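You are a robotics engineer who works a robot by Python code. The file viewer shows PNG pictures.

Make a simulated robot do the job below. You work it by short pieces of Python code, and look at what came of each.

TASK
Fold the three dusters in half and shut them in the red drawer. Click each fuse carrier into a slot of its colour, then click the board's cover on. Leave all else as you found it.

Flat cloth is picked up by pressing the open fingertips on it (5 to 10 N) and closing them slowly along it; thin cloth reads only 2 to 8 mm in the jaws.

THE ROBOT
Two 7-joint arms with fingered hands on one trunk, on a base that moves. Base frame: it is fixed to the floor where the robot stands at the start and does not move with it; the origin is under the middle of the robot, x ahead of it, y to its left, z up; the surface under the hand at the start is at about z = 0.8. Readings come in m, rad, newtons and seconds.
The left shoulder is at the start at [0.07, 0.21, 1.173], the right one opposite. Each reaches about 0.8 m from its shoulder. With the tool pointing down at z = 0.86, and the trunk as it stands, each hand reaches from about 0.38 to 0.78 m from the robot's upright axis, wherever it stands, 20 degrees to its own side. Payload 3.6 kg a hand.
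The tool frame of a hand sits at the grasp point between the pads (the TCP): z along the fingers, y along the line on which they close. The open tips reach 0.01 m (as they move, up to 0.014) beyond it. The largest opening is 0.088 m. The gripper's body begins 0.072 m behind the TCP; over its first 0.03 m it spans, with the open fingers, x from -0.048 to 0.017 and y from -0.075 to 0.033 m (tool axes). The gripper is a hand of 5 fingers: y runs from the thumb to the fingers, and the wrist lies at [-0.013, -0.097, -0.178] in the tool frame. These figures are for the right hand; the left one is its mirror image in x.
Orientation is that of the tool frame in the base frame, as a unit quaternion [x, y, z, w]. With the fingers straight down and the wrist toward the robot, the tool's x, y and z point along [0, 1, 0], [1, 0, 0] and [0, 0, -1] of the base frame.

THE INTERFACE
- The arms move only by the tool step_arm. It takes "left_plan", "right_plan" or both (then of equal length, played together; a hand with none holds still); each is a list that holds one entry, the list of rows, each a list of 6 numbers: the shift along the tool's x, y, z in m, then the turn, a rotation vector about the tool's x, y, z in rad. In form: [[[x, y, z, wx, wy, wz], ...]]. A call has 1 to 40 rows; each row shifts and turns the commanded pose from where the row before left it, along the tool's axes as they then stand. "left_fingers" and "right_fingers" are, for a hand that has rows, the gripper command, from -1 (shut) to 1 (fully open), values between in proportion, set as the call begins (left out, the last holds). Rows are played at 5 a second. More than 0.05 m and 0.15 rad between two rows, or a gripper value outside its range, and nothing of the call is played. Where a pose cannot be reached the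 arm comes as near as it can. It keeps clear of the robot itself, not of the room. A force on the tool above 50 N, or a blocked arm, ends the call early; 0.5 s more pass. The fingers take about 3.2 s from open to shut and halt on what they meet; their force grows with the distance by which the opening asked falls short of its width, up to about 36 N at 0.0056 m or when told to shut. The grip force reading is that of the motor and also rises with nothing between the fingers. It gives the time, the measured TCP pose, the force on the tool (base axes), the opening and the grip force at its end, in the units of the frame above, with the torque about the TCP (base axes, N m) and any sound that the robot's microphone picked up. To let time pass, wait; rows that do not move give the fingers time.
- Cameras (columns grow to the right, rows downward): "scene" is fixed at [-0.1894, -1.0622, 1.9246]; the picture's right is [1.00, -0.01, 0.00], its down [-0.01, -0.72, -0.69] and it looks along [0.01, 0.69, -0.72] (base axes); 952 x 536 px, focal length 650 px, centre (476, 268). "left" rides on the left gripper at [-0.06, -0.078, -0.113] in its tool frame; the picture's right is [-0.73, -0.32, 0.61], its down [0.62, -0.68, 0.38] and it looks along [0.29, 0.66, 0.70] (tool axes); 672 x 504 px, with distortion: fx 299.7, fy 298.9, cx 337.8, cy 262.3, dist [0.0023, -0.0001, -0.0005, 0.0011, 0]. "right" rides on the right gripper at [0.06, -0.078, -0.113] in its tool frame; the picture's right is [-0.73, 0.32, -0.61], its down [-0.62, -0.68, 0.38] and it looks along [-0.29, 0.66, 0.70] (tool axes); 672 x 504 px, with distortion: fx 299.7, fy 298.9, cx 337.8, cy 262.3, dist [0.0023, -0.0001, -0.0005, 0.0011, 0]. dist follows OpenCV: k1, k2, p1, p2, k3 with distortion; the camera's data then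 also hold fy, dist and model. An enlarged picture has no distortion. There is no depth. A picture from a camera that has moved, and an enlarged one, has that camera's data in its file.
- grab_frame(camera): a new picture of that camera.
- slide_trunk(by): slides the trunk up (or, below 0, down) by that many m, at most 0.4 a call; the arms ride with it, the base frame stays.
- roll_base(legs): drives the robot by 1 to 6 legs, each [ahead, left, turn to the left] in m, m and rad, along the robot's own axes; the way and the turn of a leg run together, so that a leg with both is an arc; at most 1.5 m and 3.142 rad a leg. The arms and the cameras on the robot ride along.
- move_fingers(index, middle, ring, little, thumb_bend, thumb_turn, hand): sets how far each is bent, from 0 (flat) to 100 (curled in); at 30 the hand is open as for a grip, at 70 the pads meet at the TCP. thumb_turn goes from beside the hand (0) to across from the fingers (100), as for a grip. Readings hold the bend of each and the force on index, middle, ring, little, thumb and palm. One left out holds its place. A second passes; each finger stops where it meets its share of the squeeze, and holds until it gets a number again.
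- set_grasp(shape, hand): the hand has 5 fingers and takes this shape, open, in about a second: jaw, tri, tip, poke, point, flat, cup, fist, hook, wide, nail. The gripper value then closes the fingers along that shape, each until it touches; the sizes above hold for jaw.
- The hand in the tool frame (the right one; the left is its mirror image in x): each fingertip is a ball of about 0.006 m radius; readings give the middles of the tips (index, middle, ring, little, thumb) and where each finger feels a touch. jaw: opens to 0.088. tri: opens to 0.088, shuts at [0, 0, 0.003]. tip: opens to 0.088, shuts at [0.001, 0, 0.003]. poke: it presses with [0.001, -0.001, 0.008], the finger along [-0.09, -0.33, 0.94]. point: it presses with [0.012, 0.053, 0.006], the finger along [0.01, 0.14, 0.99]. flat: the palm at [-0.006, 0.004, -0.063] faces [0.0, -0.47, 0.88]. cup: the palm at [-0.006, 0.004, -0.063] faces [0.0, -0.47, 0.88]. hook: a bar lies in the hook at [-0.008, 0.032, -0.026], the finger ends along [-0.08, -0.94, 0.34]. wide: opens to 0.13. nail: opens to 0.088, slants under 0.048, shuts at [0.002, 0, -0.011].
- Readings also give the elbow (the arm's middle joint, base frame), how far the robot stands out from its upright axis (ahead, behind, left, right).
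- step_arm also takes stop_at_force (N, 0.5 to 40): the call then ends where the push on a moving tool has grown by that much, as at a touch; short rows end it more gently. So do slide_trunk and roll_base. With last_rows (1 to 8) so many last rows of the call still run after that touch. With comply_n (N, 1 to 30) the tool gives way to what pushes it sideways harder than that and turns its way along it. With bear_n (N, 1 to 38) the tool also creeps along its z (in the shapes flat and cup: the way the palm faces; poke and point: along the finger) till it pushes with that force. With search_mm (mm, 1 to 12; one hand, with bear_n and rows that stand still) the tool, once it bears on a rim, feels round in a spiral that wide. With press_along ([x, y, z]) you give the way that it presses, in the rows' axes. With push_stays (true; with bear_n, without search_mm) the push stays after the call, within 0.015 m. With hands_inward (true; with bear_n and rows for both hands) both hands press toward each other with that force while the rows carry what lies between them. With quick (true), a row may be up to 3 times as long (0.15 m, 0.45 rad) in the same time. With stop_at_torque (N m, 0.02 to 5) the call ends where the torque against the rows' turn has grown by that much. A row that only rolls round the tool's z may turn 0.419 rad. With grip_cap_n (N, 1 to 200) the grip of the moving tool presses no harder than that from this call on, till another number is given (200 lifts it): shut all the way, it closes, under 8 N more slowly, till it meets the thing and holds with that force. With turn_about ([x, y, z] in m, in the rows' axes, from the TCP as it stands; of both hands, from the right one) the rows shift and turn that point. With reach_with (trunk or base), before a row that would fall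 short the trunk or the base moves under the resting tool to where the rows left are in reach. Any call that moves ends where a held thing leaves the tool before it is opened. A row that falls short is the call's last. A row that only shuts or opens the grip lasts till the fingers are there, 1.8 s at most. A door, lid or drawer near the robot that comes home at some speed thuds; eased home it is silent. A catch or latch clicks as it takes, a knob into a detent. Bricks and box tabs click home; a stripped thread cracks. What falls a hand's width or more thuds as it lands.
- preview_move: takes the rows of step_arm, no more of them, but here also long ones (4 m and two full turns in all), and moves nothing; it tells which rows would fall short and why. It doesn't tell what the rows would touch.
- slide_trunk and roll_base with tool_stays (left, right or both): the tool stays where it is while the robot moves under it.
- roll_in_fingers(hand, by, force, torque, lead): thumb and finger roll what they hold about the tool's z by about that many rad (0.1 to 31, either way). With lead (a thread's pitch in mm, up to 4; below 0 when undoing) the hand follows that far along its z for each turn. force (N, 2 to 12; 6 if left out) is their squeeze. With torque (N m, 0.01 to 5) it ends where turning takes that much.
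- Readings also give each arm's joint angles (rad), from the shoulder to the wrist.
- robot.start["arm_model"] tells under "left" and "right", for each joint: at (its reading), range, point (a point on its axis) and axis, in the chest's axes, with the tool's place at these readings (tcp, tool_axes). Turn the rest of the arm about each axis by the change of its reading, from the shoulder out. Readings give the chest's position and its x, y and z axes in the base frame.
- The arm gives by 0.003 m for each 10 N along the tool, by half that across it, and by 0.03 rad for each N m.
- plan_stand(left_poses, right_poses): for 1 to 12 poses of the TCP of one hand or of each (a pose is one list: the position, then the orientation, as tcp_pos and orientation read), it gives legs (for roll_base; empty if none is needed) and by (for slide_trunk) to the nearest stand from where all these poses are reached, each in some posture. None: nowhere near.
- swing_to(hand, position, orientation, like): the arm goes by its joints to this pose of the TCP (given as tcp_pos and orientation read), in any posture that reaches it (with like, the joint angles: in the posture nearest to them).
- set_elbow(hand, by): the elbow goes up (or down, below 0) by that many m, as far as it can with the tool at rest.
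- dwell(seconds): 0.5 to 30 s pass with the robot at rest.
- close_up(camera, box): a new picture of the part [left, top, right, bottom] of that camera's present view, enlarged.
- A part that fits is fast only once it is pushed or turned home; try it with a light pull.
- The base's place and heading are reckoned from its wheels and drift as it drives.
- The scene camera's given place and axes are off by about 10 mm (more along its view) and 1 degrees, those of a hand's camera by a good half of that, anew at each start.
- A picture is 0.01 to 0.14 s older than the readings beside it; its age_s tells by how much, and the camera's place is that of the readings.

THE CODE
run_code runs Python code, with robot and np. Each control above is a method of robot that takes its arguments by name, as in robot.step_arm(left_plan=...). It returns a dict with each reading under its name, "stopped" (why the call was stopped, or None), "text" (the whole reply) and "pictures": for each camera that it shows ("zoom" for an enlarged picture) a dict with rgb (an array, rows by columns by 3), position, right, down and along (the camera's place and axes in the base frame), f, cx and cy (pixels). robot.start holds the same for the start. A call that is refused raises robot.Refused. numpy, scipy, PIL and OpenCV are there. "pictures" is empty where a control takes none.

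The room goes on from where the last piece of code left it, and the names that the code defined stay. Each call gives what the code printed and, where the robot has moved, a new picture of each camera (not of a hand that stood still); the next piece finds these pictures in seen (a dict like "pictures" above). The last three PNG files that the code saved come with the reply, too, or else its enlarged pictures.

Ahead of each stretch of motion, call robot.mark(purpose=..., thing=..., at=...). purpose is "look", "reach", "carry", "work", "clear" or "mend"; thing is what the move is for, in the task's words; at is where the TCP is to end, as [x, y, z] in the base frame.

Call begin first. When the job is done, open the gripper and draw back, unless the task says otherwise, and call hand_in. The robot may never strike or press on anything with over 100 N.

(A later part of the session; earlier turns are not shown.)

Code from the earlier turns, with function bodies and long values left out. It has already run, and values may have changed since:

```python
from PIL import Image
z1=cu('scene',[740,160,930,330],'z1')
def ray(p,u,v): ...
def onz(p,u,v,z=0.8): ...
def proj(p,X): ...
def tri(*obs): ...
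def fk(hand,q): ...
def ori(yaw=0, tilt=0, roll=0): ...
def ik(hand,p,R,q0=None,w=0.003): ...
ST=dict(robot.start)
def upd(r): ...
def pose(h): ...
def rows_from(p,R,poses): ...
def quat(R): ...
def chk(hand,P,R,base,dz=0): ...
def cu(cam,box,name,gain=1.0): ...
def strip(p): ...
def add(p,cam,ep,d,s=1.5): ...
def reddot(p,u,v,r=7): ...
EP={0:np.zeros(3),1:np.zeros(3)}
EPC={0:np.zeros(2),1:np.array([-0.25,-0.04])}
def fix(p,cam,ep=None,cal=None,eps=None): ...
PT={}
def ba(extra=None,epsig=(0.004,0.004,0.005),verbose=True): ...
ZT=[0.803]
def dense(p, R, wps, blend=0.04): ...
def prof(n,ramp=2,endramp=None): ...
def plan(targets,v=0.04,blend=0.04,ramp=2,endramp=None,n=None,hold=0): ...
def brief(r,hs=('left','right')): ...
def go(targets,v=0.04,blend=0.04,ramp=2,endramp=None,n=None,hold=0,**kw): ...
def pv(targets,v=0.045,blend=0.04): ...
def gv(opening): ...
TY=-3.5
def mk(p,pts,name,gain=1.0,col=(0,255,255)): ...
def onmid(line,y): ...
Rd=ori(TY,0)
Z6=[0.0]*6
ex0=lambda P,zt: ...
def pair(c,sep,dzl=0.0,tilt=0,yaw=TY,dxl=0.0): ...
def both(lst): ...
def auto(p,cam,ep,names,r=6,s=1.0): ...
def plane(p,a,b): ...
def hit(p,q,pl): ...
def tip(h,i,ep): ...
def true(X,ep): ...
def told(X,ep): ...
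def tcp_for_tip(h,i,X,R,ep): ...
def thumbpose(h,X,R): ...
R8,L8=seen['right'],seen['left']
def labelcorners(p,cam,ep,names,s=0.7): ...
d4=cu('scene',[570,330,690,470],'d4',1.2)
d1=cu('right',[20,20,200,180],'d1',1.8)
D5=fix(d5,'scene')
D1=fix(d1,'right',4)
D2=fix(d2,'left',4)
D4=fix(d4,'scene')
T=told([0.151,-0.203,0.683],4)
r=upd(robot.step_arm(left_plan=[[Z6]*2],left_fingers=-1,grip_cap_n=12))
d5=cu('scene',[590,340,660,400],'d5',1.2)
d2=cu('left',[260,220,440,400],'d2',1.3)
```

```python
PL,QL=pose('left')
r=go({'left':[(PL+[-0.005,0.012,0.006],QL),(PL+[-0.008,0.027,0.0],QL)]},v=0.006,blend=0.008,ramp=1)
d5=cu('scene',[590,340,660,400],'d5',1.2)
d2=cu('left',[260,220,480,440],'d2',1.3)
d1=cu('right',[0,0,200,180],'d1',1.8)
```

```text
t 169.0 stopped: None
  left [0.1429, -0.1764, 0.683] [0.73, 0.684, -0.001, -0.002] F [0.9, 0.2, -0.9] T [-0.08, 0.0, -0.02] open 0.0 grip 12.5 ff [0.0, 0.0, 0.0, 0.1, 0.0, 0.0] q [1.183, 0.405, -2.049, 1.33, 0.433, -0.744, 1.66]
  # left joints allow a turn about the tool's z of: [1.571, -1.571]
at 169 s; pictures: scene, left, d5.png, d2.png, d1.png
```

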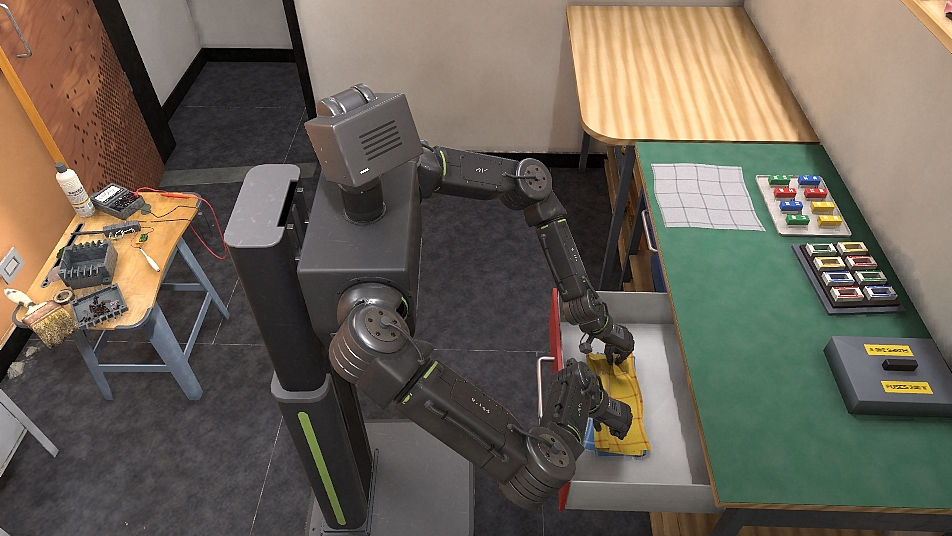

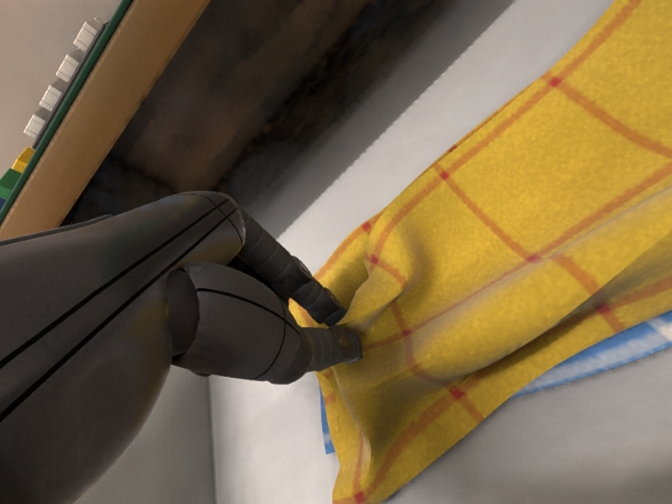

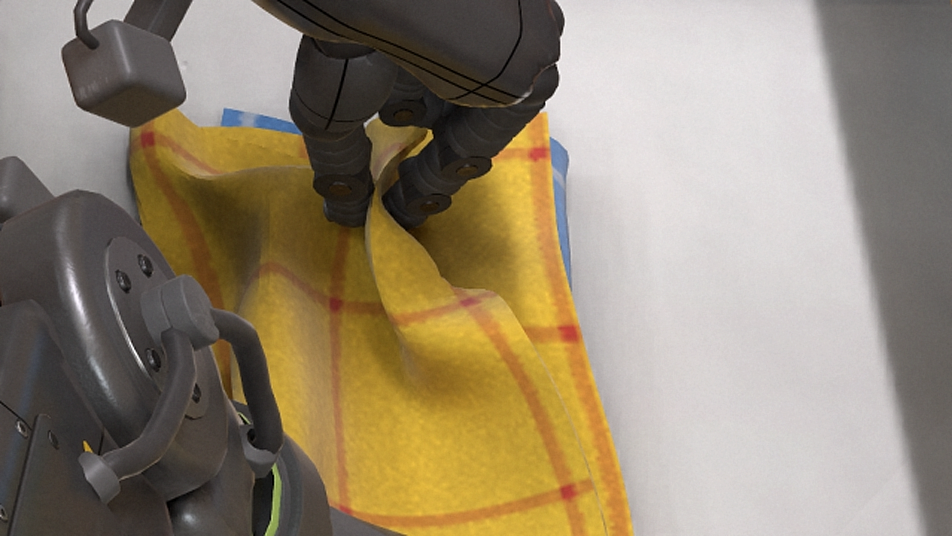

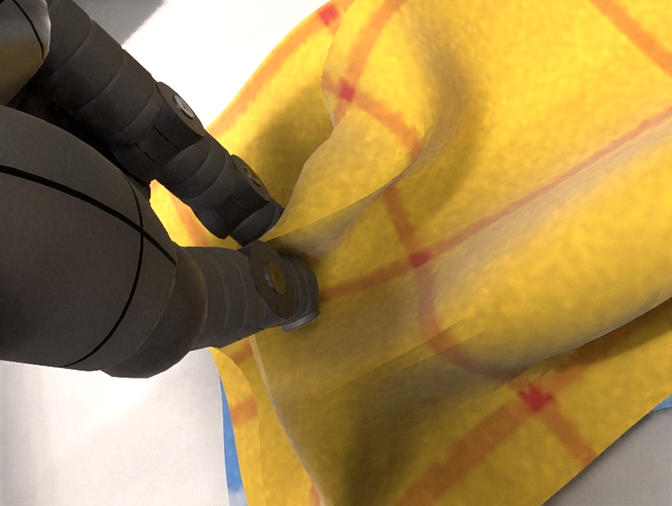

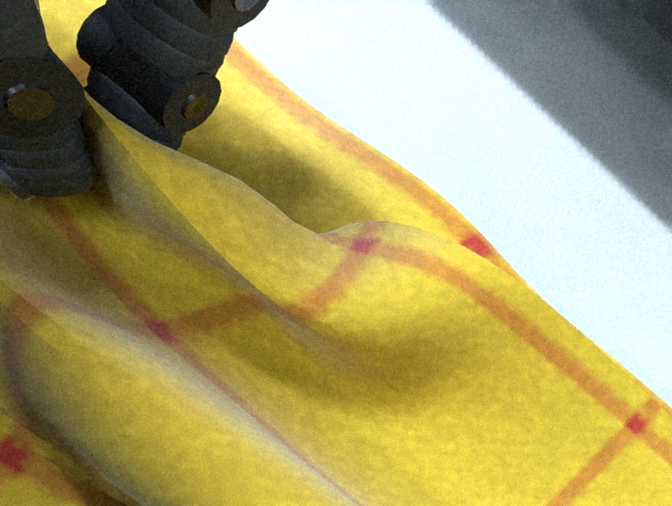

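```python
PL,QL=pose('left')
robot.mark(purpose='clear',thing='yellow duster',at=[float(x) for x in PL+[0.01,0,0.04]])
pl=plan({'left':[(PL+[0.012,0,0.004],QL),(PL+[0.014,0,0.04],QL)]},v=0.009,blend=0.006,ramp=1)
r=upd(robot.step_arm(left_plan=[[Z6]*8+pl['left_plan'][0]],left_fingers=gv(0.05))); brief(r,['left'])
d4=cu('scene',[570,330,690,470],'d4',1.2)
d5=cu('scene',[590,340,660,400],'d5',1.2)
```

```text
t 173.6 stopped: None
  left [0.1569, -0.1763, 0.723] [0.73, 0.684, -0.001, -0.002] F [0.9, 0.4, -1.1] T [-0.06, 0.03, -0.02] open 0.0494 grip 0.0 ff [0.0, 0.0, 0.0, 0.1, 0.0, 0.1] q [1.283, 0.431, -2.054, 1.403, 0.532, -0.773, 1.602]
  # left joints allow a turn about the tool's z of: [0.698, -1.571]
at 174 s; pictures: scene, left, d4.png, d5.png
```

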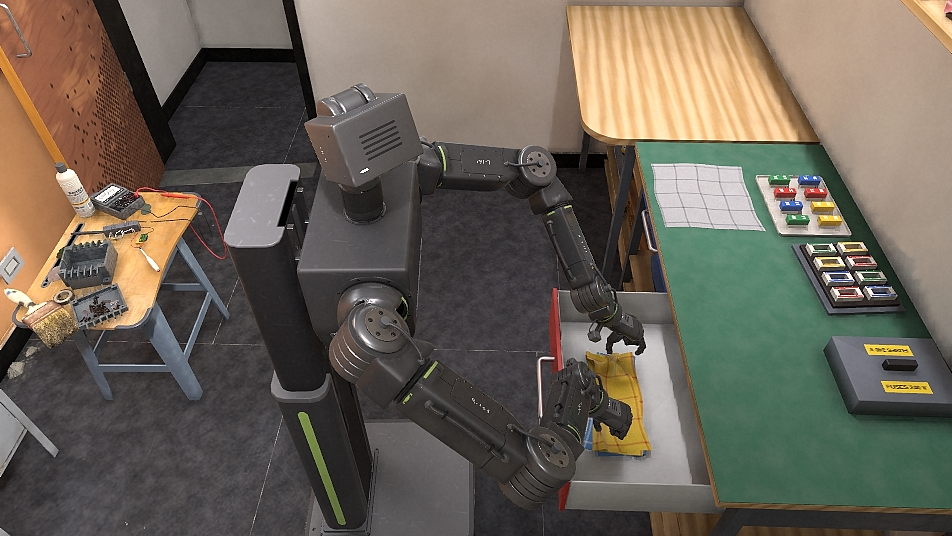

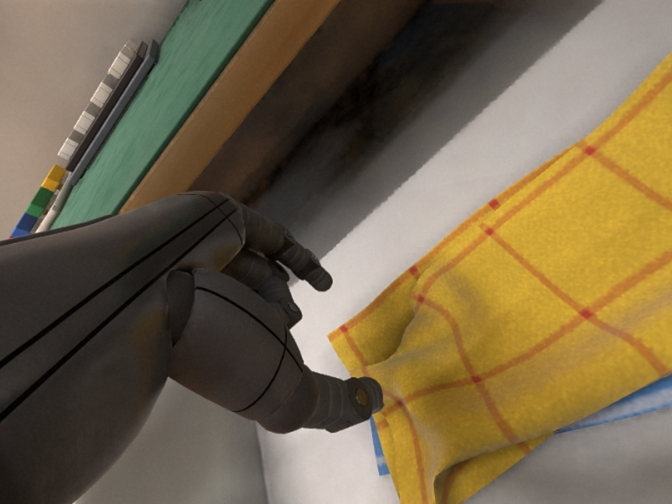

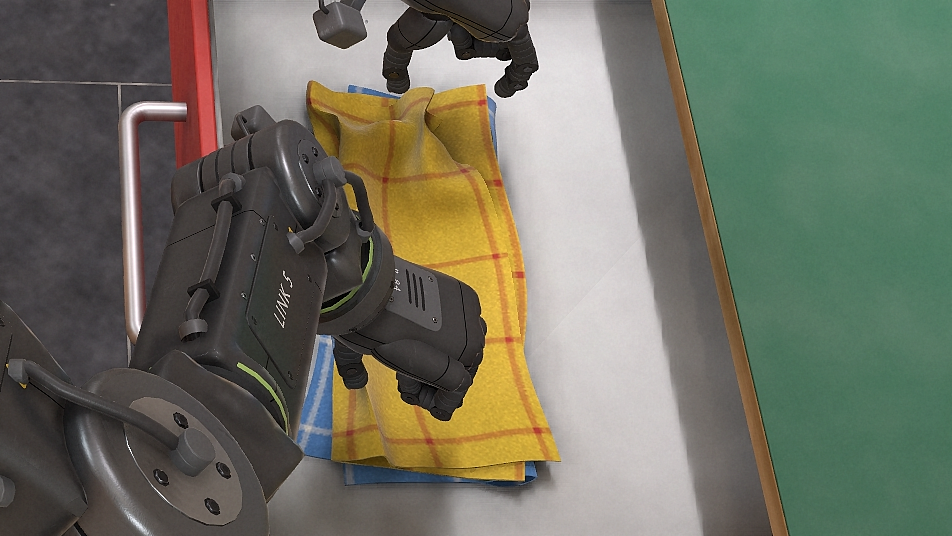

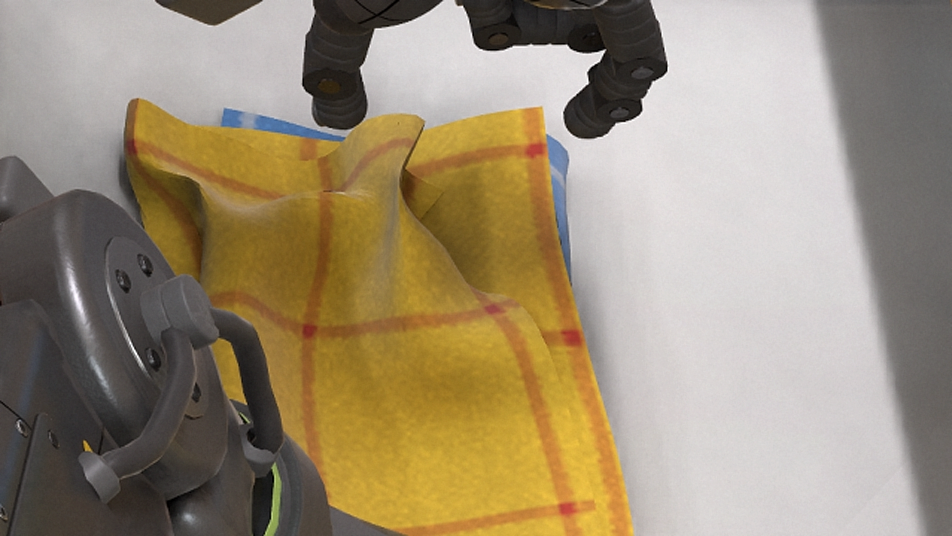

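```python
D5=fix(d5,'scene'); print(onz(D5,400,135,0.682),onz(D5,445,190,0.663),onz(D5,327,193,0.668),onz(D5,541,107,0.662))
R6_=ori(TY,8)
def tp(X): return (told(X,4)-R6_@np.array(ST['left_fingertips'][4]),R6_)
robot.mark(purpose='mend',thing='yellow duster',at=[float(x) for x in tp([0.19,-0.155,0.674])[0]])
r=go({'left':[tp([0.118,-0.166,0.69]),tp([0.122,-0.165,0.671]),tp([0.16,-0.161,0.671]),tp([0.19,-0.155,0.674]),tp([0.192,-0.155,0.70])]},v=0.009,blend=0.008,ramp=1)
d5=cu('scene',[590,340,660,400],'d5',1.2)
```

```text
[ 0.1461 -0.1606  0.682 ] [ 0.1603 -0.165   0.663 ] [ 0.1274 -0.169   0.668 ] [ 0.1912 -0.1374  0.662 ]
t 178.1 stopped: None
  left [0.2237, -0.1568, 0.7062] [0.725, 0.685, 0.049, 0.052] F [0.4, 0.1, -0.9] T [-0.04, -0.05, -0.02] open 0.0494 grip 0.2 ff [0.0, 0.0, 0.0, 0.0, 0.0, 0.0] q [1.201, 0.344, -2.039, 1.072, 0.37, -0.579, 1.672]
  # left joints allow a turn about the tool's z of: [1.047, -1.222]
at 178 s; pictures: scene, left, d5.png
```

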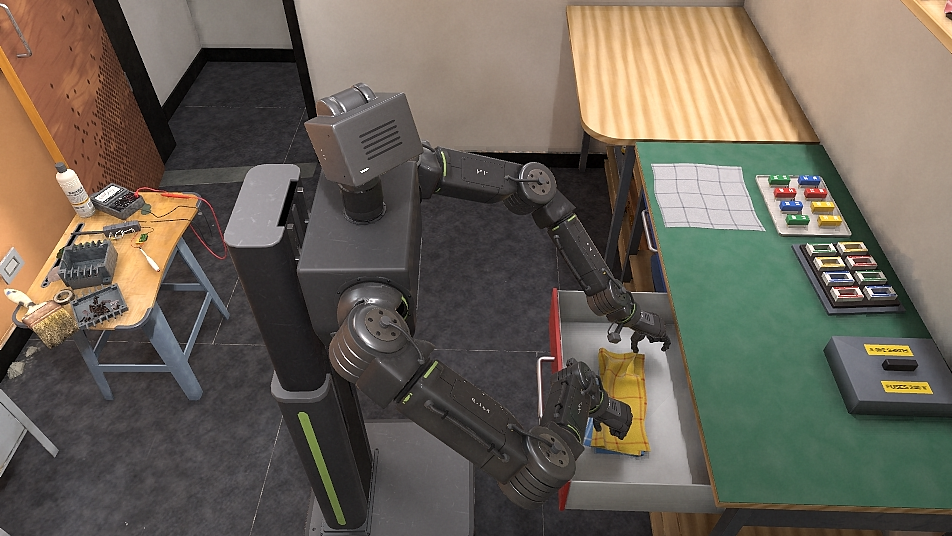

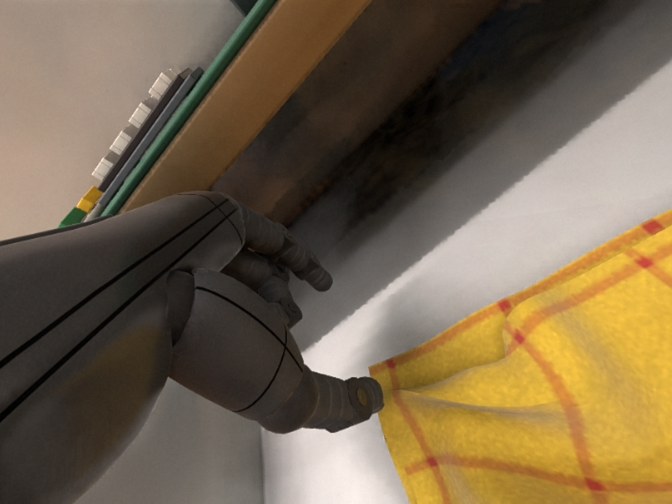

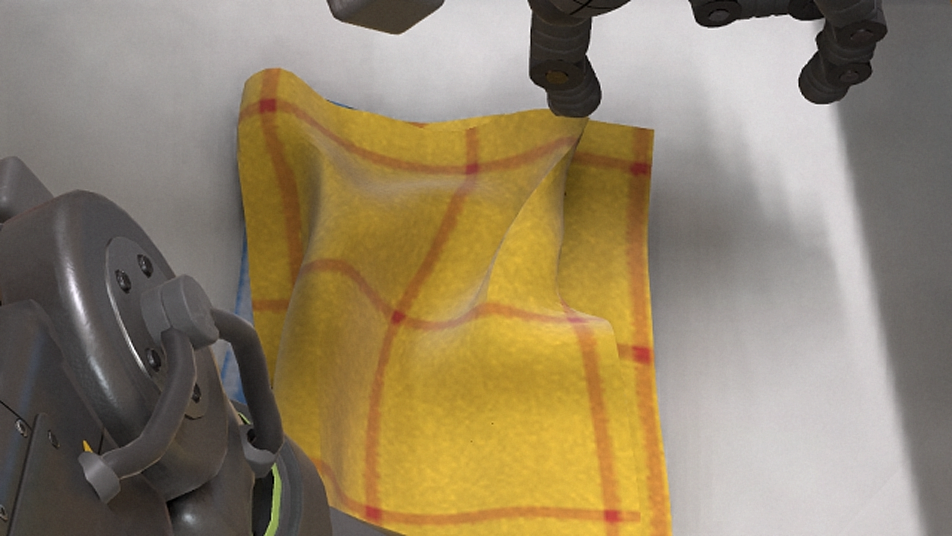

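```python
PR,QR=pose('right'); PL,QL=pose('left')
robot.mark(purpose='reach',thing='grey duster',at=[0.43,0.185,0.812])
a,b=pair([0.243,-0.278,0.862],0.188,0,0)
r=go({'right':[(PR+[0.02,0,0.07],Rd),(np.array([0.16,-0.37,0.855]),Rd),b],'left':[(PL+[-0.04,0,0.05],Rd),(np.array([0.185,-0.175,0.85]),Rd),a]},v=0.028,blend=0.03,left_fingers=gv(0.044),right_fingers=gv(0.044))
r=upd(robot.roll_base(legs=[[0.19,0.555,0.0]])); brief(r); print(r['robot x, y, heading'])
EP[5]=EP[4].copy(); EPC[5]=np.array(r['robot x, y, heading'][:2])
d4=cu('scene',[570,330,690,470],'d4',1.2)
```

```text
t 180.8 stopped: None
  right [0.2366, -0.3716, 0.8633] [0.728, 0.685, 0.001, 0.001] F [-0.4, 0.4, 0.1] T [-0.03, -0.03, -0.02] open 0.0426 grip 0.1 ff [0.1, 0.0, 0.1, 0.1, 0.0, 0.0] q [1.354, 0.419, -1.656, 1.318, 0.796, -1.051, 1.22]
  left [0.2489, -0.1839, 0.8628] [0.73, 0.683, -0.001, -0.002] F [0.6, 0.4, -1.0] T [-0.07, 0.0, -0.05] open 0.0433 grip 0.0 ff [0.1, 0.0, 0.1, 0.0, 0.0, 0.0] q [1.573, 0.356, -2.037, 1.237, 1.073, -0.757, 1.178]
  # left joints allow a turn about the tool's z of: [0.349, -1.222]
  # right joints allow a turn about the tool's z of: [1.222, -1.396]
t 184.2 stopped: None
  left [0.4373, 0.3677, 0.8638] [0.731, 0.683, -0.001, 0.0] F [0.5, 0.4, -0.8] T [-0.06, 0.01, -0.05] open 0.0433 grip 0.0 ff [0.0, 0.0, 0.1, 0.0, 0.0, 0.0] q [1.573, 0.358, -2.033, 1.239, 1.073, -0.754, 1.18]
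  right [0.4245, 0.1799, 0.8637] [0.73, 0.684, 0.002, 0.001] F [0.5, 0.9, 0.3] T [-0.09, 0.1, -0.05] open 0.0426 grip 0.0 ff [0.0, 0.1, 0.1, 0.1, 0.1, 0.0] q [1.354, 0.421, -1.656, 1.318, 0.794, -1.051, 1.222]
[-0.2271, 0.2765, 0.003]
at 184 s; pictures: scene, right, left, d4.png
```

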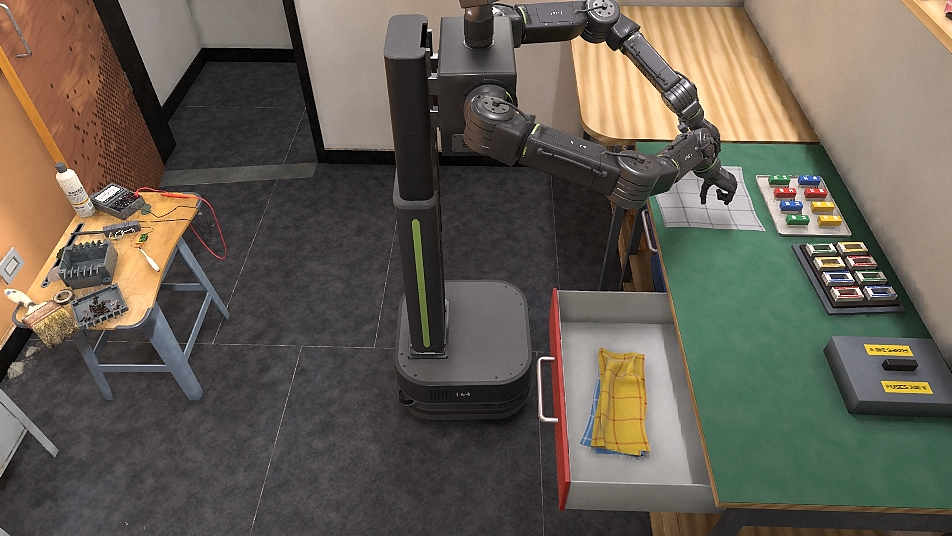

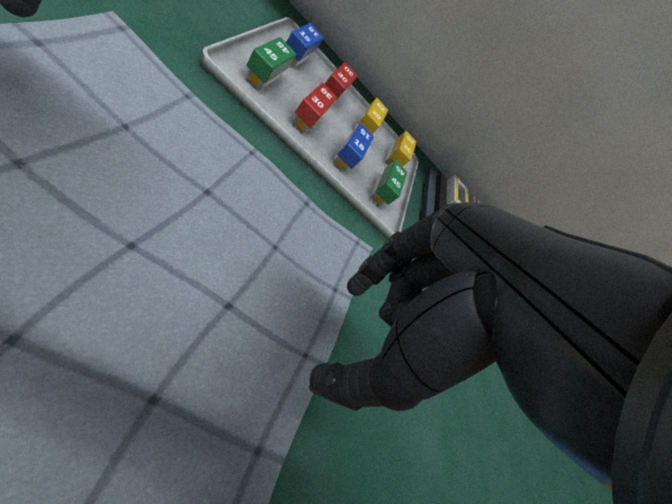

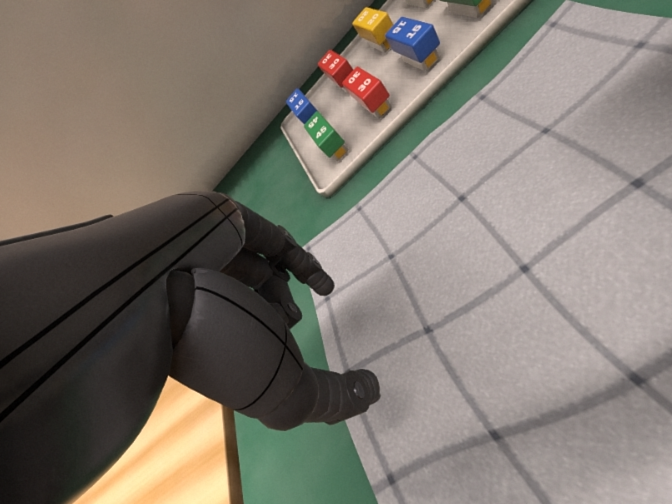

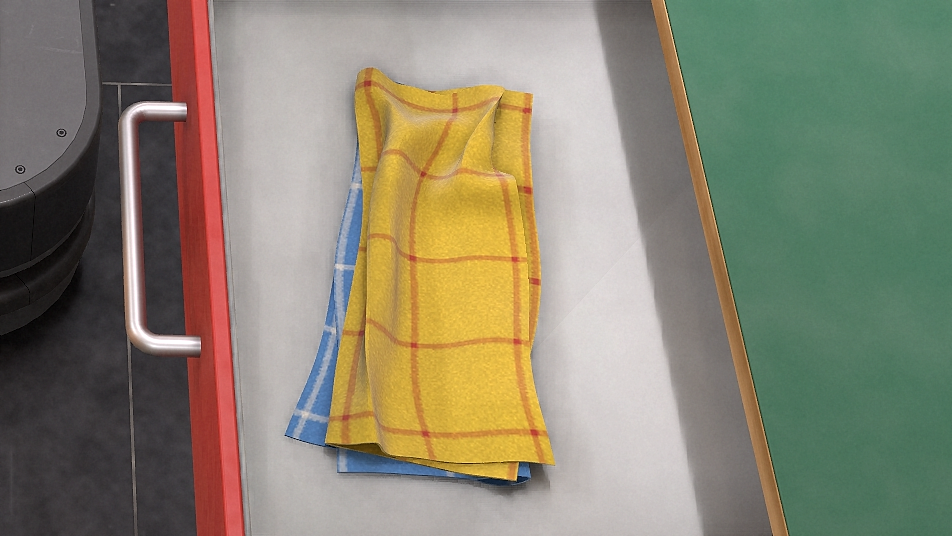

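```python
R9,L9=seen['right'],seen['left']
add(R9,'right',5,dict(g21=(17,164),g22=(132,245),g23=(228,306),g24=(305,356),g12=(10,341),g13=(153,401),g14=(258,452),g31=(126,127),g32=(208,192),g33=(276,246),g34=(335,289),Gfl=(112,12),Gfr=(373,249)),1.5)
add(L9,'left',5,dict(g20=(348,371),g21=(427,329),g22=(524,268),g23=(637,183),g10=(392,480),g11=(494,435),g12=(637,378),g31=(392,256),g32=(462,198),g33=(546,131),g34=(641,45),Gfr=(568,1)),1.5)
add(z1,'scene',0,dict(g22=(158,107),g23=(173,154),g32=(235,110),g12=(85,103)),2.5)
# stand 4 has no marks of its own yet
add(L8,'left',4,dict(cLnl=(316,101),cRnr=(376,33)),1.5); add(R8,'right',4,dict(cLnl=(321,65),cRnr=(377,126)),1.5)
ex0=lambda P,zt:[(P['Dl'][2]-P['Dr'][2])/0.001,(P['Hl'][2]-P['Hr'][2])/0.001]+[(P[n][2]-zt)/0.0015 for n in P if n[0] in 'bg']
ba(extra=ex0,epsig=(0.01,0.01,0.008))
for n in sorted(PT):
    if n[0] in 'gGc': print(n,PT[n])
trR=cu('right',[195,10,435,220],'trR',1.6); trL=cu('left',[270,0,520,200],'trL',1.1); trS=cu('scene',[750,168,860,240],'trS',1.1)
```

```text
rms 0.3935361094141169 zt 0.8041097895652811
{'scene': array([-0.0067,  0.0004, -0.017 , -0.0004,  0.0015,  0.0055]), 'left': array([ 0.0029, -0.005 ,  0.007 , -0.0016, -0.0067,  0.0016]), 'right': array([-0.001 , -0.0009, -0.0059,  0.0013,  0.013 ,  0.0018])} {0: array([0., 0., 0.]), 1: array([-0.0002,  0.    , -0.0024]), 2: array([-0.0037, -0.0002, -0.0043]), 3: array([-0.0041,  0.0006, -0.0046]), 4: array([-0.002 , -0.0018, -0.0013]), 5: array([-0.0015,  0.0018, -0.0005])}
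Gfl [0.5718 0.4013 0.8036]
Gfr [0.5552 0.1331 0.8042]
Gnl [0.323  0.4182 0.8041]
Gnr [0.3053 0.154  0.8041]
cLfl [ 0.7058 -0.2706  0.8539]
cLfr [ 0.7046 -0.2968  0.8535]
cLnl [ 0.6156 -0.2661  0.8533]
cLnr [ 0.6136 -0.292   0.8538]
cRfl [ 0.7003 -0.3614  0.854 ]
cRfr [ 0.6993 -0.3867  0.8536]
cRnl [ 0.6107 -0.3557  0.8537]
cRnr [ 0.6089 -0.3819  0.8538]
g10 [0.3831 0.4063 0.8041]
g11 [0.3763 0.3483 0.8041]
g12 [0.3671 0.2895 0.8038]
g13 [0.3675 0.2295 0.8041]
g14 [0.3655 0.169  0.8041]
g20 [0.4458 0.4038 0.8041]
g21 [0.434  0.3444 0.8039]
g22 [0.4286 0.2839 0.8037]
g23 [0.4276 0.223  0.8036]
g24 [0.4252 0.162  0.8041]
g31 [0.4927 0.3339 0.804 ]
g32 [0.4899 0.2748 0.8042]
g33 [0.4859 0.2164 0.804 ]
g34 [0.4862 0.1572 0.8042]
at 184 s; pictures: trR.png, trL.png, trS.png
```

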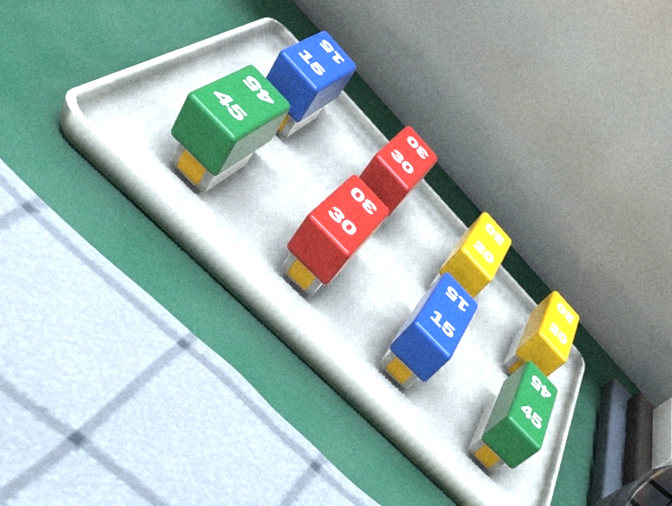

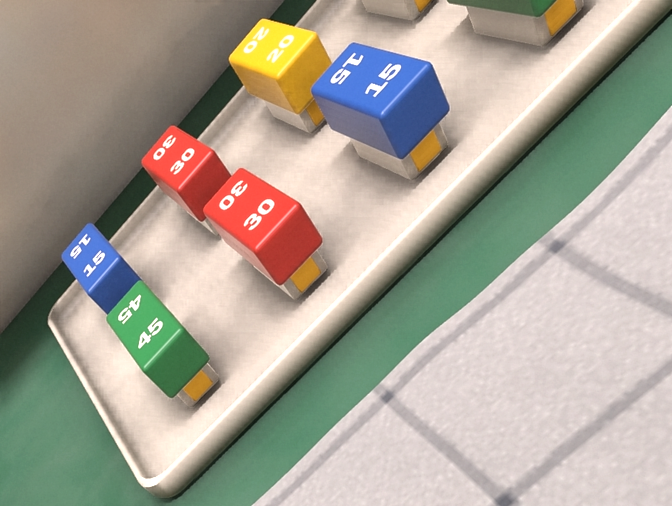

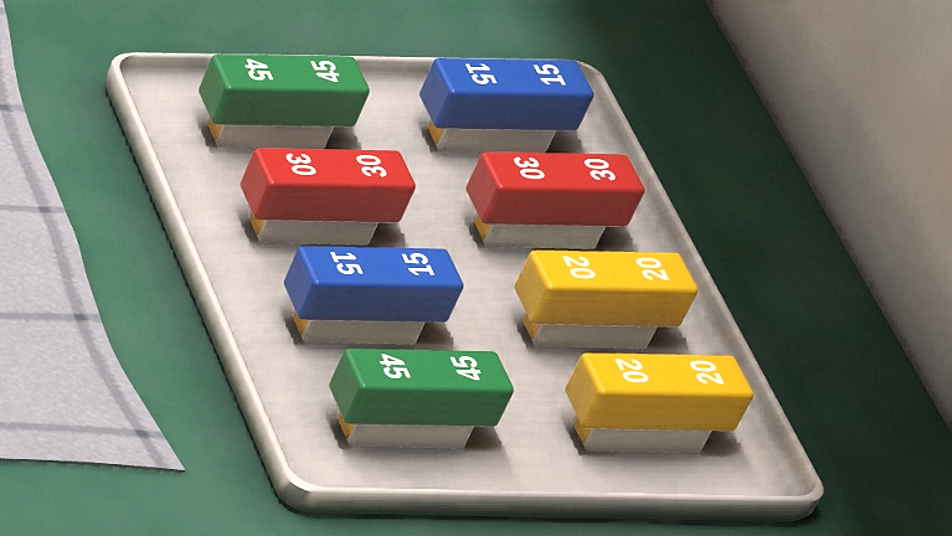

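```python
zt=ZT[0]; line=[PT['g2%d'%j] for j in range(5)]
gL=told(onmid(line,0.379),5); gR=told(onmid(line,0.187),5); print(gL,gR)
r=go({'right':[(np.r_[gR[:2],0.8125],Rd)],'left':[(np.r_[gL[:2],0.8132],Rd)]},v=0.012,ramp=1,endramp=2); print(r['left_fingertips'],r['right_fingertips'])
robot.mark(purpose='work',thing='grey duster',at=[float(gR[0]),float(gR[1]),0.81])
r=upd(robot.step_arm(right_plan=[[Z6]*6],left_plan=[[Z6]*6],bear_n=10)); brief(r); print(r['left_fingertips'],r['right_fingertips'])
r=upd(robot.step_arm(right_plan=[[Z6]*6],left_plan=[[Z6]*6],bear_n=10,grip_cap_n=7.8,right_fingers=-1,left_fingers=-1)); brief(r); print(r['left_fingertips'],r['right_fingertips'])
d4=cu('scene',[690,190,760,240],'d4',1.1)
d1=cu('right',[200,200,460,440],'d1',1.5)
d2=cu('left',[230,200,490,440],'d2',1.2)
```

```text
[0.4423 0.3776 0.8041] [0.4277 0.1855 0.8041]
t 186.7 stopped: None
  right [0.428, 0.186, 0.8121] [0.729, 0.684, 0.002, 0.002] F [0.4, 0.3, 0.7] T [-0.02, 0.13, 0.01] open 0.0426 grip 0.1 ff [0.0, 0.0, 0.0, 0.0, 0.0, 0.0] q [1.26, 0.358, -1.665, 1.19, 0.724, -0.962, 1.234]
  left [0.443, 0.3788, 0.8125] [0.728, 0.685, -0.002, 0.0] F [1.1, -0.4, 0.2] T [0.05, 0.13, 0.02] open 0.0433 grip 0.1 ff [0.0, 0.0, 0.0, 0.0, 0.0, 0.0] q [1.457, 0.325, -2.032, 1.108, 1.025, -0.677, 1.168]
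  # left joints allow a turn about the tool's z of: [0.349, -1.047]
  # right joints allow a turn about the tool's z of: [1.047, -0.698]
[[0.0002, 0.0276, 0.003], [0.0072, -0.0024, -0.0401], [0.0209, -0.0064, -0.0458], [0.0311, -0.0068, -0.0506], [0.0007, -0.0292, 0.002]] [[-0.0004, 0.028, 0.0038], [-0.0068, -0.0021, -0.0403], [-0.0212, -0.0054, -0.0469], [-0.0306, -0.0073, -0.0521], [0.0, -0.0284, 0.0027]]
t 188.6 stopped: None
  left [0.4431, 0.3789, 0.8107] [0.728, 0.686, 0.0, 0.004] F [2.3, 1.0, 10.4] T [-0.05, 0.07, -0.01] open 0.0433 grip 0.1 ff [0.0, 0.0, 0.1, 0.1, 0.0, 0.0] q [1.443, 0.318, -2.026, 1.089, 1.014, -0.667, 1.168]
  right [0.4275, 0.1859, 0.8097] [0.729, 0.685, 0.002, 0.003] F [0.6, 0.4, 10.7] T [-0.02, 0.18, 0.02] open 0.0445 grip 0.1 ff [0.1, 0.1, 0.0, 0.0, 0.0, 0.1] q [1.251, 0.349, -1.662, 1.168, 0.726, -0.951, 1.223]
  # left_mean force: [1.93, 0.41, 8.69]
  # right_mean force: [0.59, 0.46, 8.24]
  # left joints allow a turn about the tool's z of: [0.349, -1.047]
  # right joints allow a turn about the tool's z of: [1.047, -0.698]
[[0.0, 0.0277, 0.0038], [0.0072, -0.0024, -0.0401], [0.0209, -0.0064, -0.0458], [0.0311, -0.0068, -0.0506], [-0.0002, -0.0282, 0.0034]] [[0.0002, 0.0283, 0.0032], [-0.0068, -0.0021, -0.0403], [-0.0212, -0.0054, -0.0469], [-0.0306, -0.0073, -0.0521], [0.0, -0.029, 0.0023]]
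t 190.7 stopped: stopped in row 2 (left hand): the held thing left the tool; the commanded pose is now the measured one
  left [0.4419, 0.3781, 0.8105] [0.729, 0.685, -0.005, -0.001] F [-0.7, 0.5, 5.9] T [-0.08, 0.13, -0.06] open 0.0201 grip 0.0 ff [0.1, 0.0, 0.1, 0.0, 0.0, 0.0] q [1.445, 0.318, -2.025, 1.091, 1.037, -0.674, 1.148]
  right [0.4262, 0.1863, 0.8091] [0.729, 0.685, -0.002, -0.002] F [-1.6, 0.7, 3.4] T [-0.06, 0.19, -0.01] open 0.0179 grip 7.4 ff [0.1, 0.1, 0.0, 0.0, 0.0, 0.0] q [1.253, 0.349, -1.66, 1.171, 0.738, -0.958, 1.215]
  # left_mean force: [-4.28, 0.7, 7.15]
  # right_mean force: [-4.64, 0.67, 8.34]
  # left joints allow a turn about the tool's z of: [0.349, -1.047]
  # right joints allow a turn about the tool's z of: [1.047, -0.698]
  # stopped in row 2 (left hand): the held thing left the tool; the commanded pose is now the measured one
[[-0.0014, 0.0097, 0.0034], [0.0066, -0.0032, -0.0385], [0.0209, -0.0064, -0.0458], [0.0298, -0.0072, -0.0522], [-0.0009, -0.0217, 0.0034]] [[0.0024, 0.0041, 0.0012], [-0.007, -0.0031, -0.0469], [-0.0208, -0.0062, -0.0518], [-0.0297, -0.006, -0.0571], [-0.0002, -0.0163, 0.0012]]
at 192 s; pictures: scene, right, left, d4.png, d1.png, d2.png
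```

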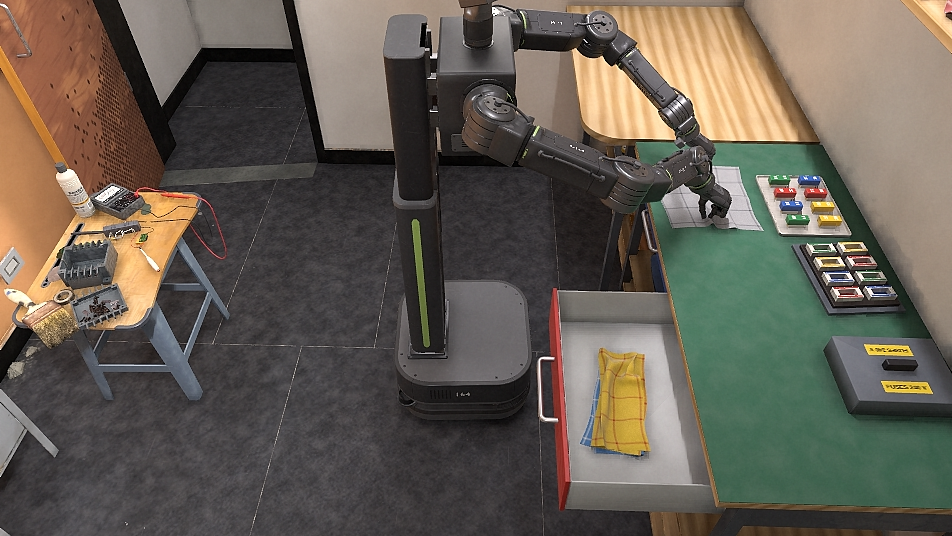

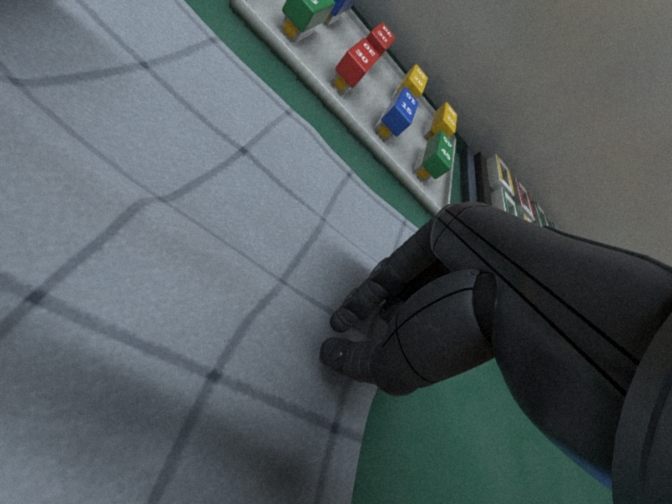

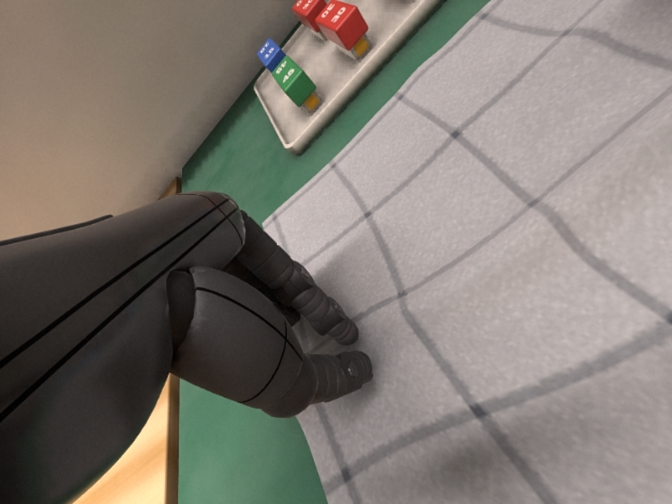

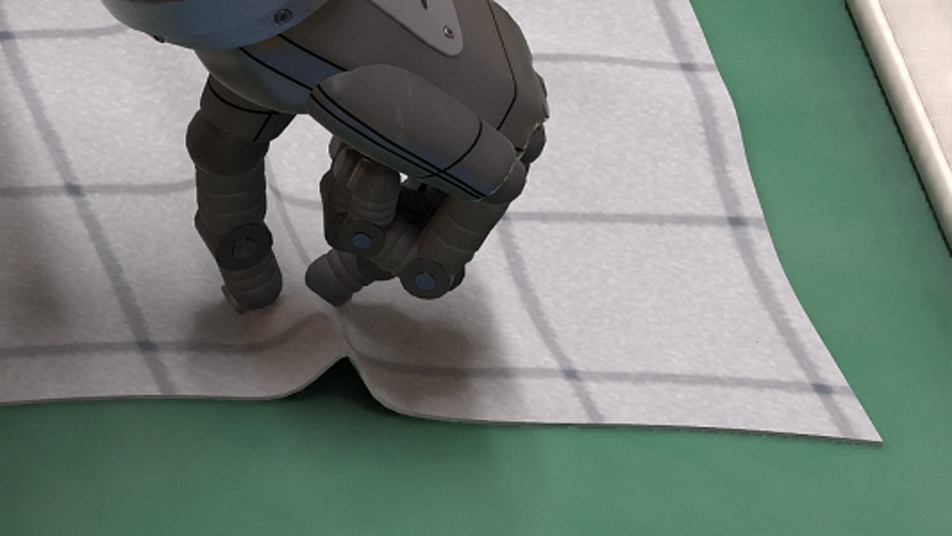

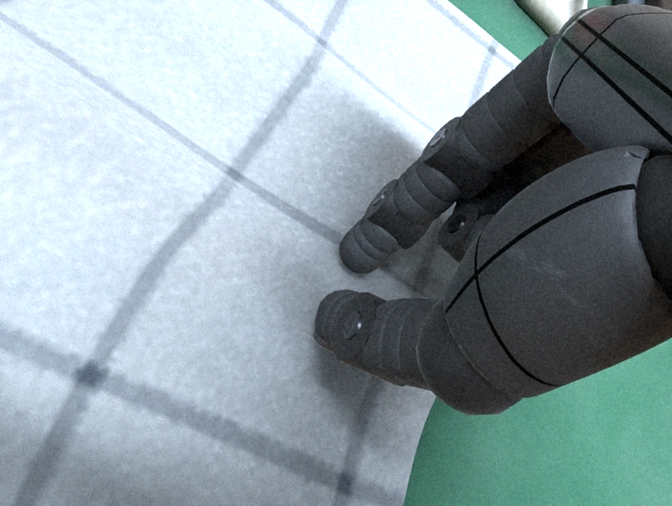

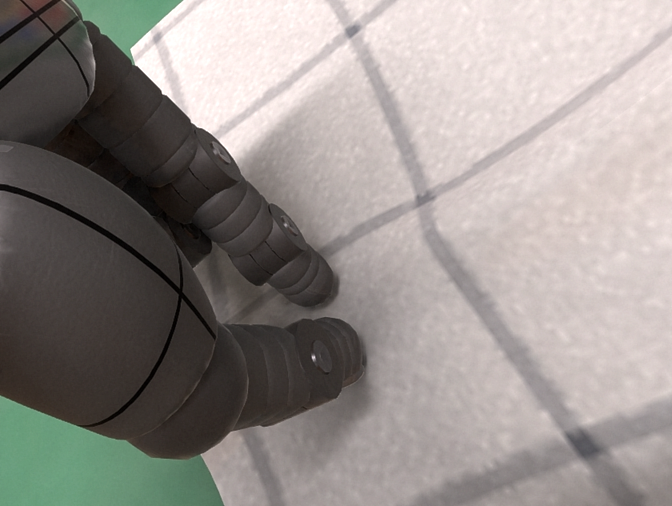

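```python
PR,QR=pose('right'); PL,QL=pose('left')
robot.mark(purpose='mend',thing='grey duster',at=[float(x) for x in PR])
r=go({'right':[(PR+[0,0,0.02],Rd)],'left':[(PL+[0,0,0.02],Rd)]},v=0.01,ramp=0,left_fingers=gv(0.02),right_fingers=gv(0.02))
r=upd(robot.step_arm(right_plan=[[Z6]*3],left_plan=[[Z6]*3],left_fingers=gv(0.062),right_fingers=gv(0.062))); brief(r); print(r['left_fingertips'],r['right_fingertips'])
d4=cu('scene',[690,190,760,240],'d4',1.1)
```

```text
t 193.0 stopped: None
  right [0.4265, 0.1864, 0.8283] [0.73, 0.684, 0.003, 0.002] F [0.4, -0.1, 0.3] T [0.02, 0.08, 0.01] open 0.0167 grip 0.1 ff [0.0, 0.0, 0.1, 0.0, 0.1, 0.0] q [1.279, 0.377, -1.644, 1.239, 0.731, -1.002, 1.229]
  left [0.4418, 0.3784, 0.8289] [0.728, 0.685, -0.001, 0.001] F [1.1, 0.4, -0.5] T [-0.06, 0.06, -0.03] open 0.0179 grip 0.0 ff [0.0, 0.1, 0.0, 0.0, 0.1, 0.0] q [1.484, 0.351, -2.011, 1.161, 1.019, -0.71, 1.169]
  # left joints allow a turn about the tool's z of: [0.349, -1.222]
  # right joints allow a turn about the tool's z of: [1.047, -1.396]
t 194.3 stopped: None
  left [0.4417, 0.3785, 0.8287] [0.728, 0.685, -0.001, 0.001] F [1.3, 0.5, -0.4] T [-0.07, 0.1, -0.04] open 0.0654 grip 0.1 ff [0.1, 0.1, 0.0, 0.0, 0.0, 0.0] q [1.484, 0.349, -2.012, 1.161, 1.019, -0.71, 1.169]
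  right [0.4268, 0.1864, 0.8282] [0.73, 0.684, 0.003, 0.002] F [0.5, -0.2, 0.1] T [0.03, 0.08, 0.02] open 0.0657 grip 0.1 ff [0.0, 0.0, 0.0, 0.1, 0.0, 0.1] q [1.279, 0.377, -1.644, 1.236, 0.733, -1.0, 1.227]
  # left_mean force: [1.12, 0.39, -0.52]
  # right_mean force: [0.5, -0.12, 0.17]
  # left joints allow a turn about the tool's z of: [0.349, -1.222]
  # right joints allow a turn about the tool's z of: [1.047, -1.396]
[[-0.0009, 0.0367, 0.0035], [0.0066, -0.0032, -0.0385], [0.0208, -0.0066, -0.0474], [0.0306, -0.0074, -0.0517], [-0.0002, -0.0378, 0.0033]] [[0.0, 0.0369, 0.0043], [-0.0078, -0.0032, -0.0397], [-0.0207, -0.0061, -0.0467], [-0.0301, -0.0075, -0.0515], [-0.0003, -0.0371, 0.0023]]
at 194 s; pictures: scene, right, left, d4.png
```

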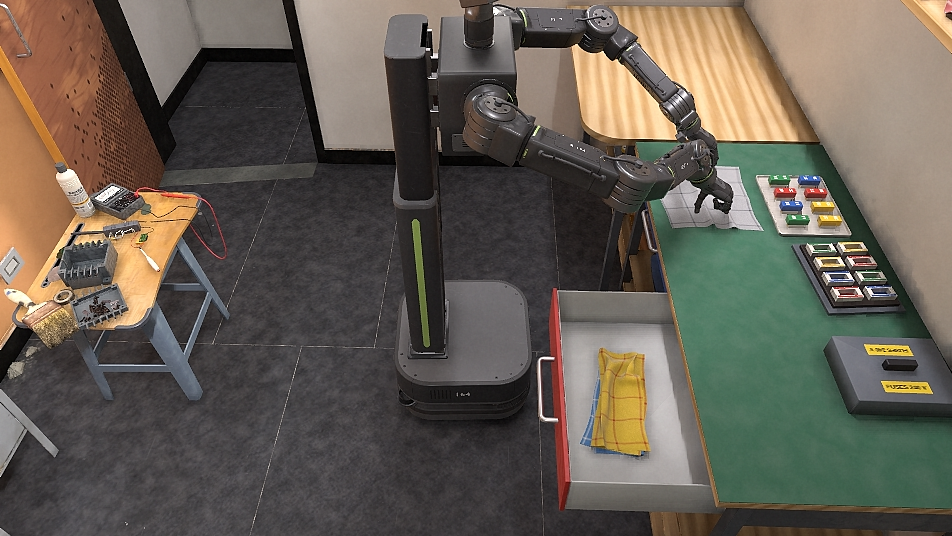

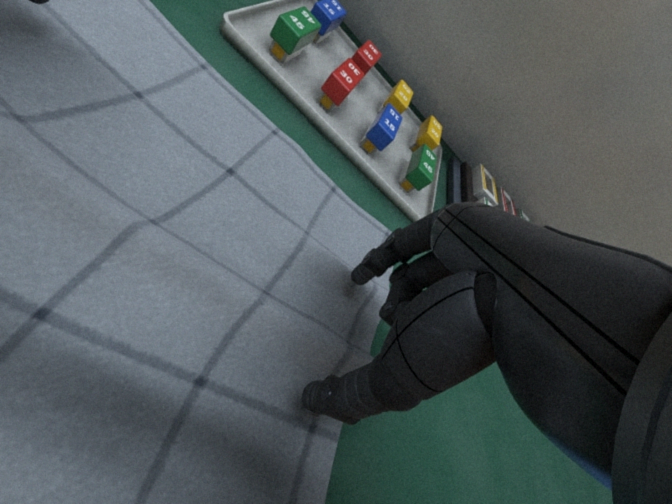

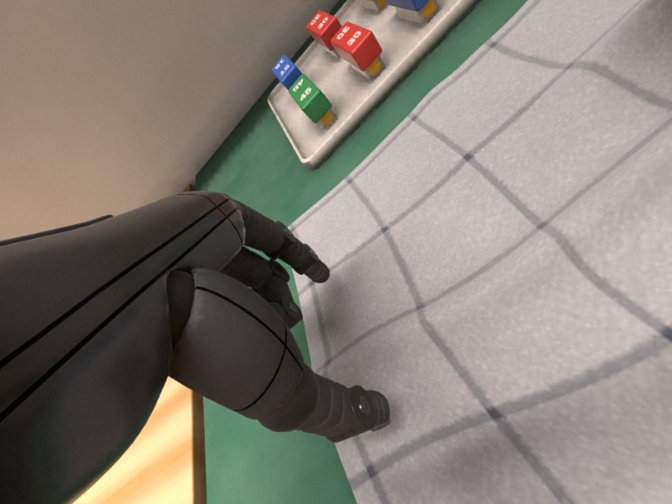

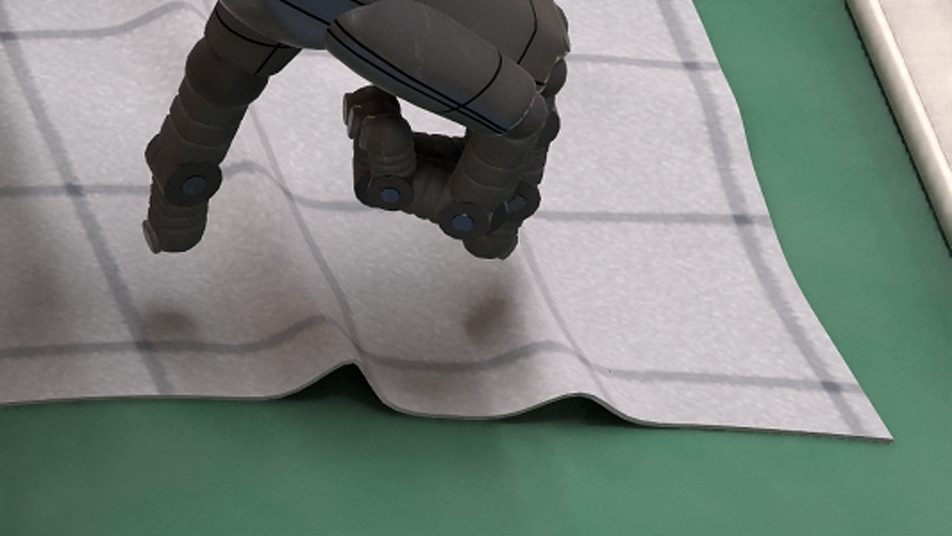

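```python
pr_=fix(seen['right'],'right',5); pl_=fix(seen['left'],'left',5); D4=fix(d4,'scene')
def greym(pr_,pl_,dR,dL):
    g={}
    for n,q in dR.items(): g['R'+n]=onz(pr_,*q,zt)
    for n,q in dL.items(): g['L'+n]=onz(pl_,*q,zt)
    for n in sorted(g,key=lambda s:s[1:]): print(n,g[n],(g[n]-PT[n[1:]])[:2] if n[1:] in PT else '')
    return g
g=greym(pr_,pl_,dict(g12=(41,314),g13=(200,380),g14=(311,429),g32=(230,171),g33=(305,232),g31=(138,94)),dict(g10=(372,469),g11=(493,413),g31=(386,229),g30=(316,279),g32=(467,156)))
print([onz(D4,*q,zt) for q in [(147,347),(73,188),(825,386),(738,219)]])
```

```text
Lg10 [0.3897 0.404  0.8041] [ 0.0066 -0.0023]
Lg11 [0.3832 0.3466 0.8041] [ 0.0069 -0.0017]
Rg12 [0.3754 0.2876 0.8041] [ 0.0083 -0.0019]
Rg13 [0.3789 0.2289 0.8041] [ 0.0114 -0.0006]
Rg14 [0.3811 0.1697 0.8041] [0.0156 0.0007]
Lg30 [0.498  0.3897 0.8041] 
Rg31 [0.4887 0.3341 0.8041] [-0.004   0.0001]
Lg31 [0.4882 0.3333 0.8041] [-0.0045 -0.0006]
Rg32 [0.4861 0.2756 0.8041] [-0.0037  0.0008]
Lg32 [0.4871 0.2748 0.8041] [-0.0027 -0.0001]
Rg33 [0.4847 0.2176 0.8041] [-0.0011  0.0012]
[array([0.3831, 0.1686, 0.8041]), array([0.3793, 0.2271, 0.8041]), array([0.542 , 0.1519, 0.8041]), array([0.5397, 0.2126, 0.8041])]
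at 194 s; pictures: none, as the robot has not moved
```

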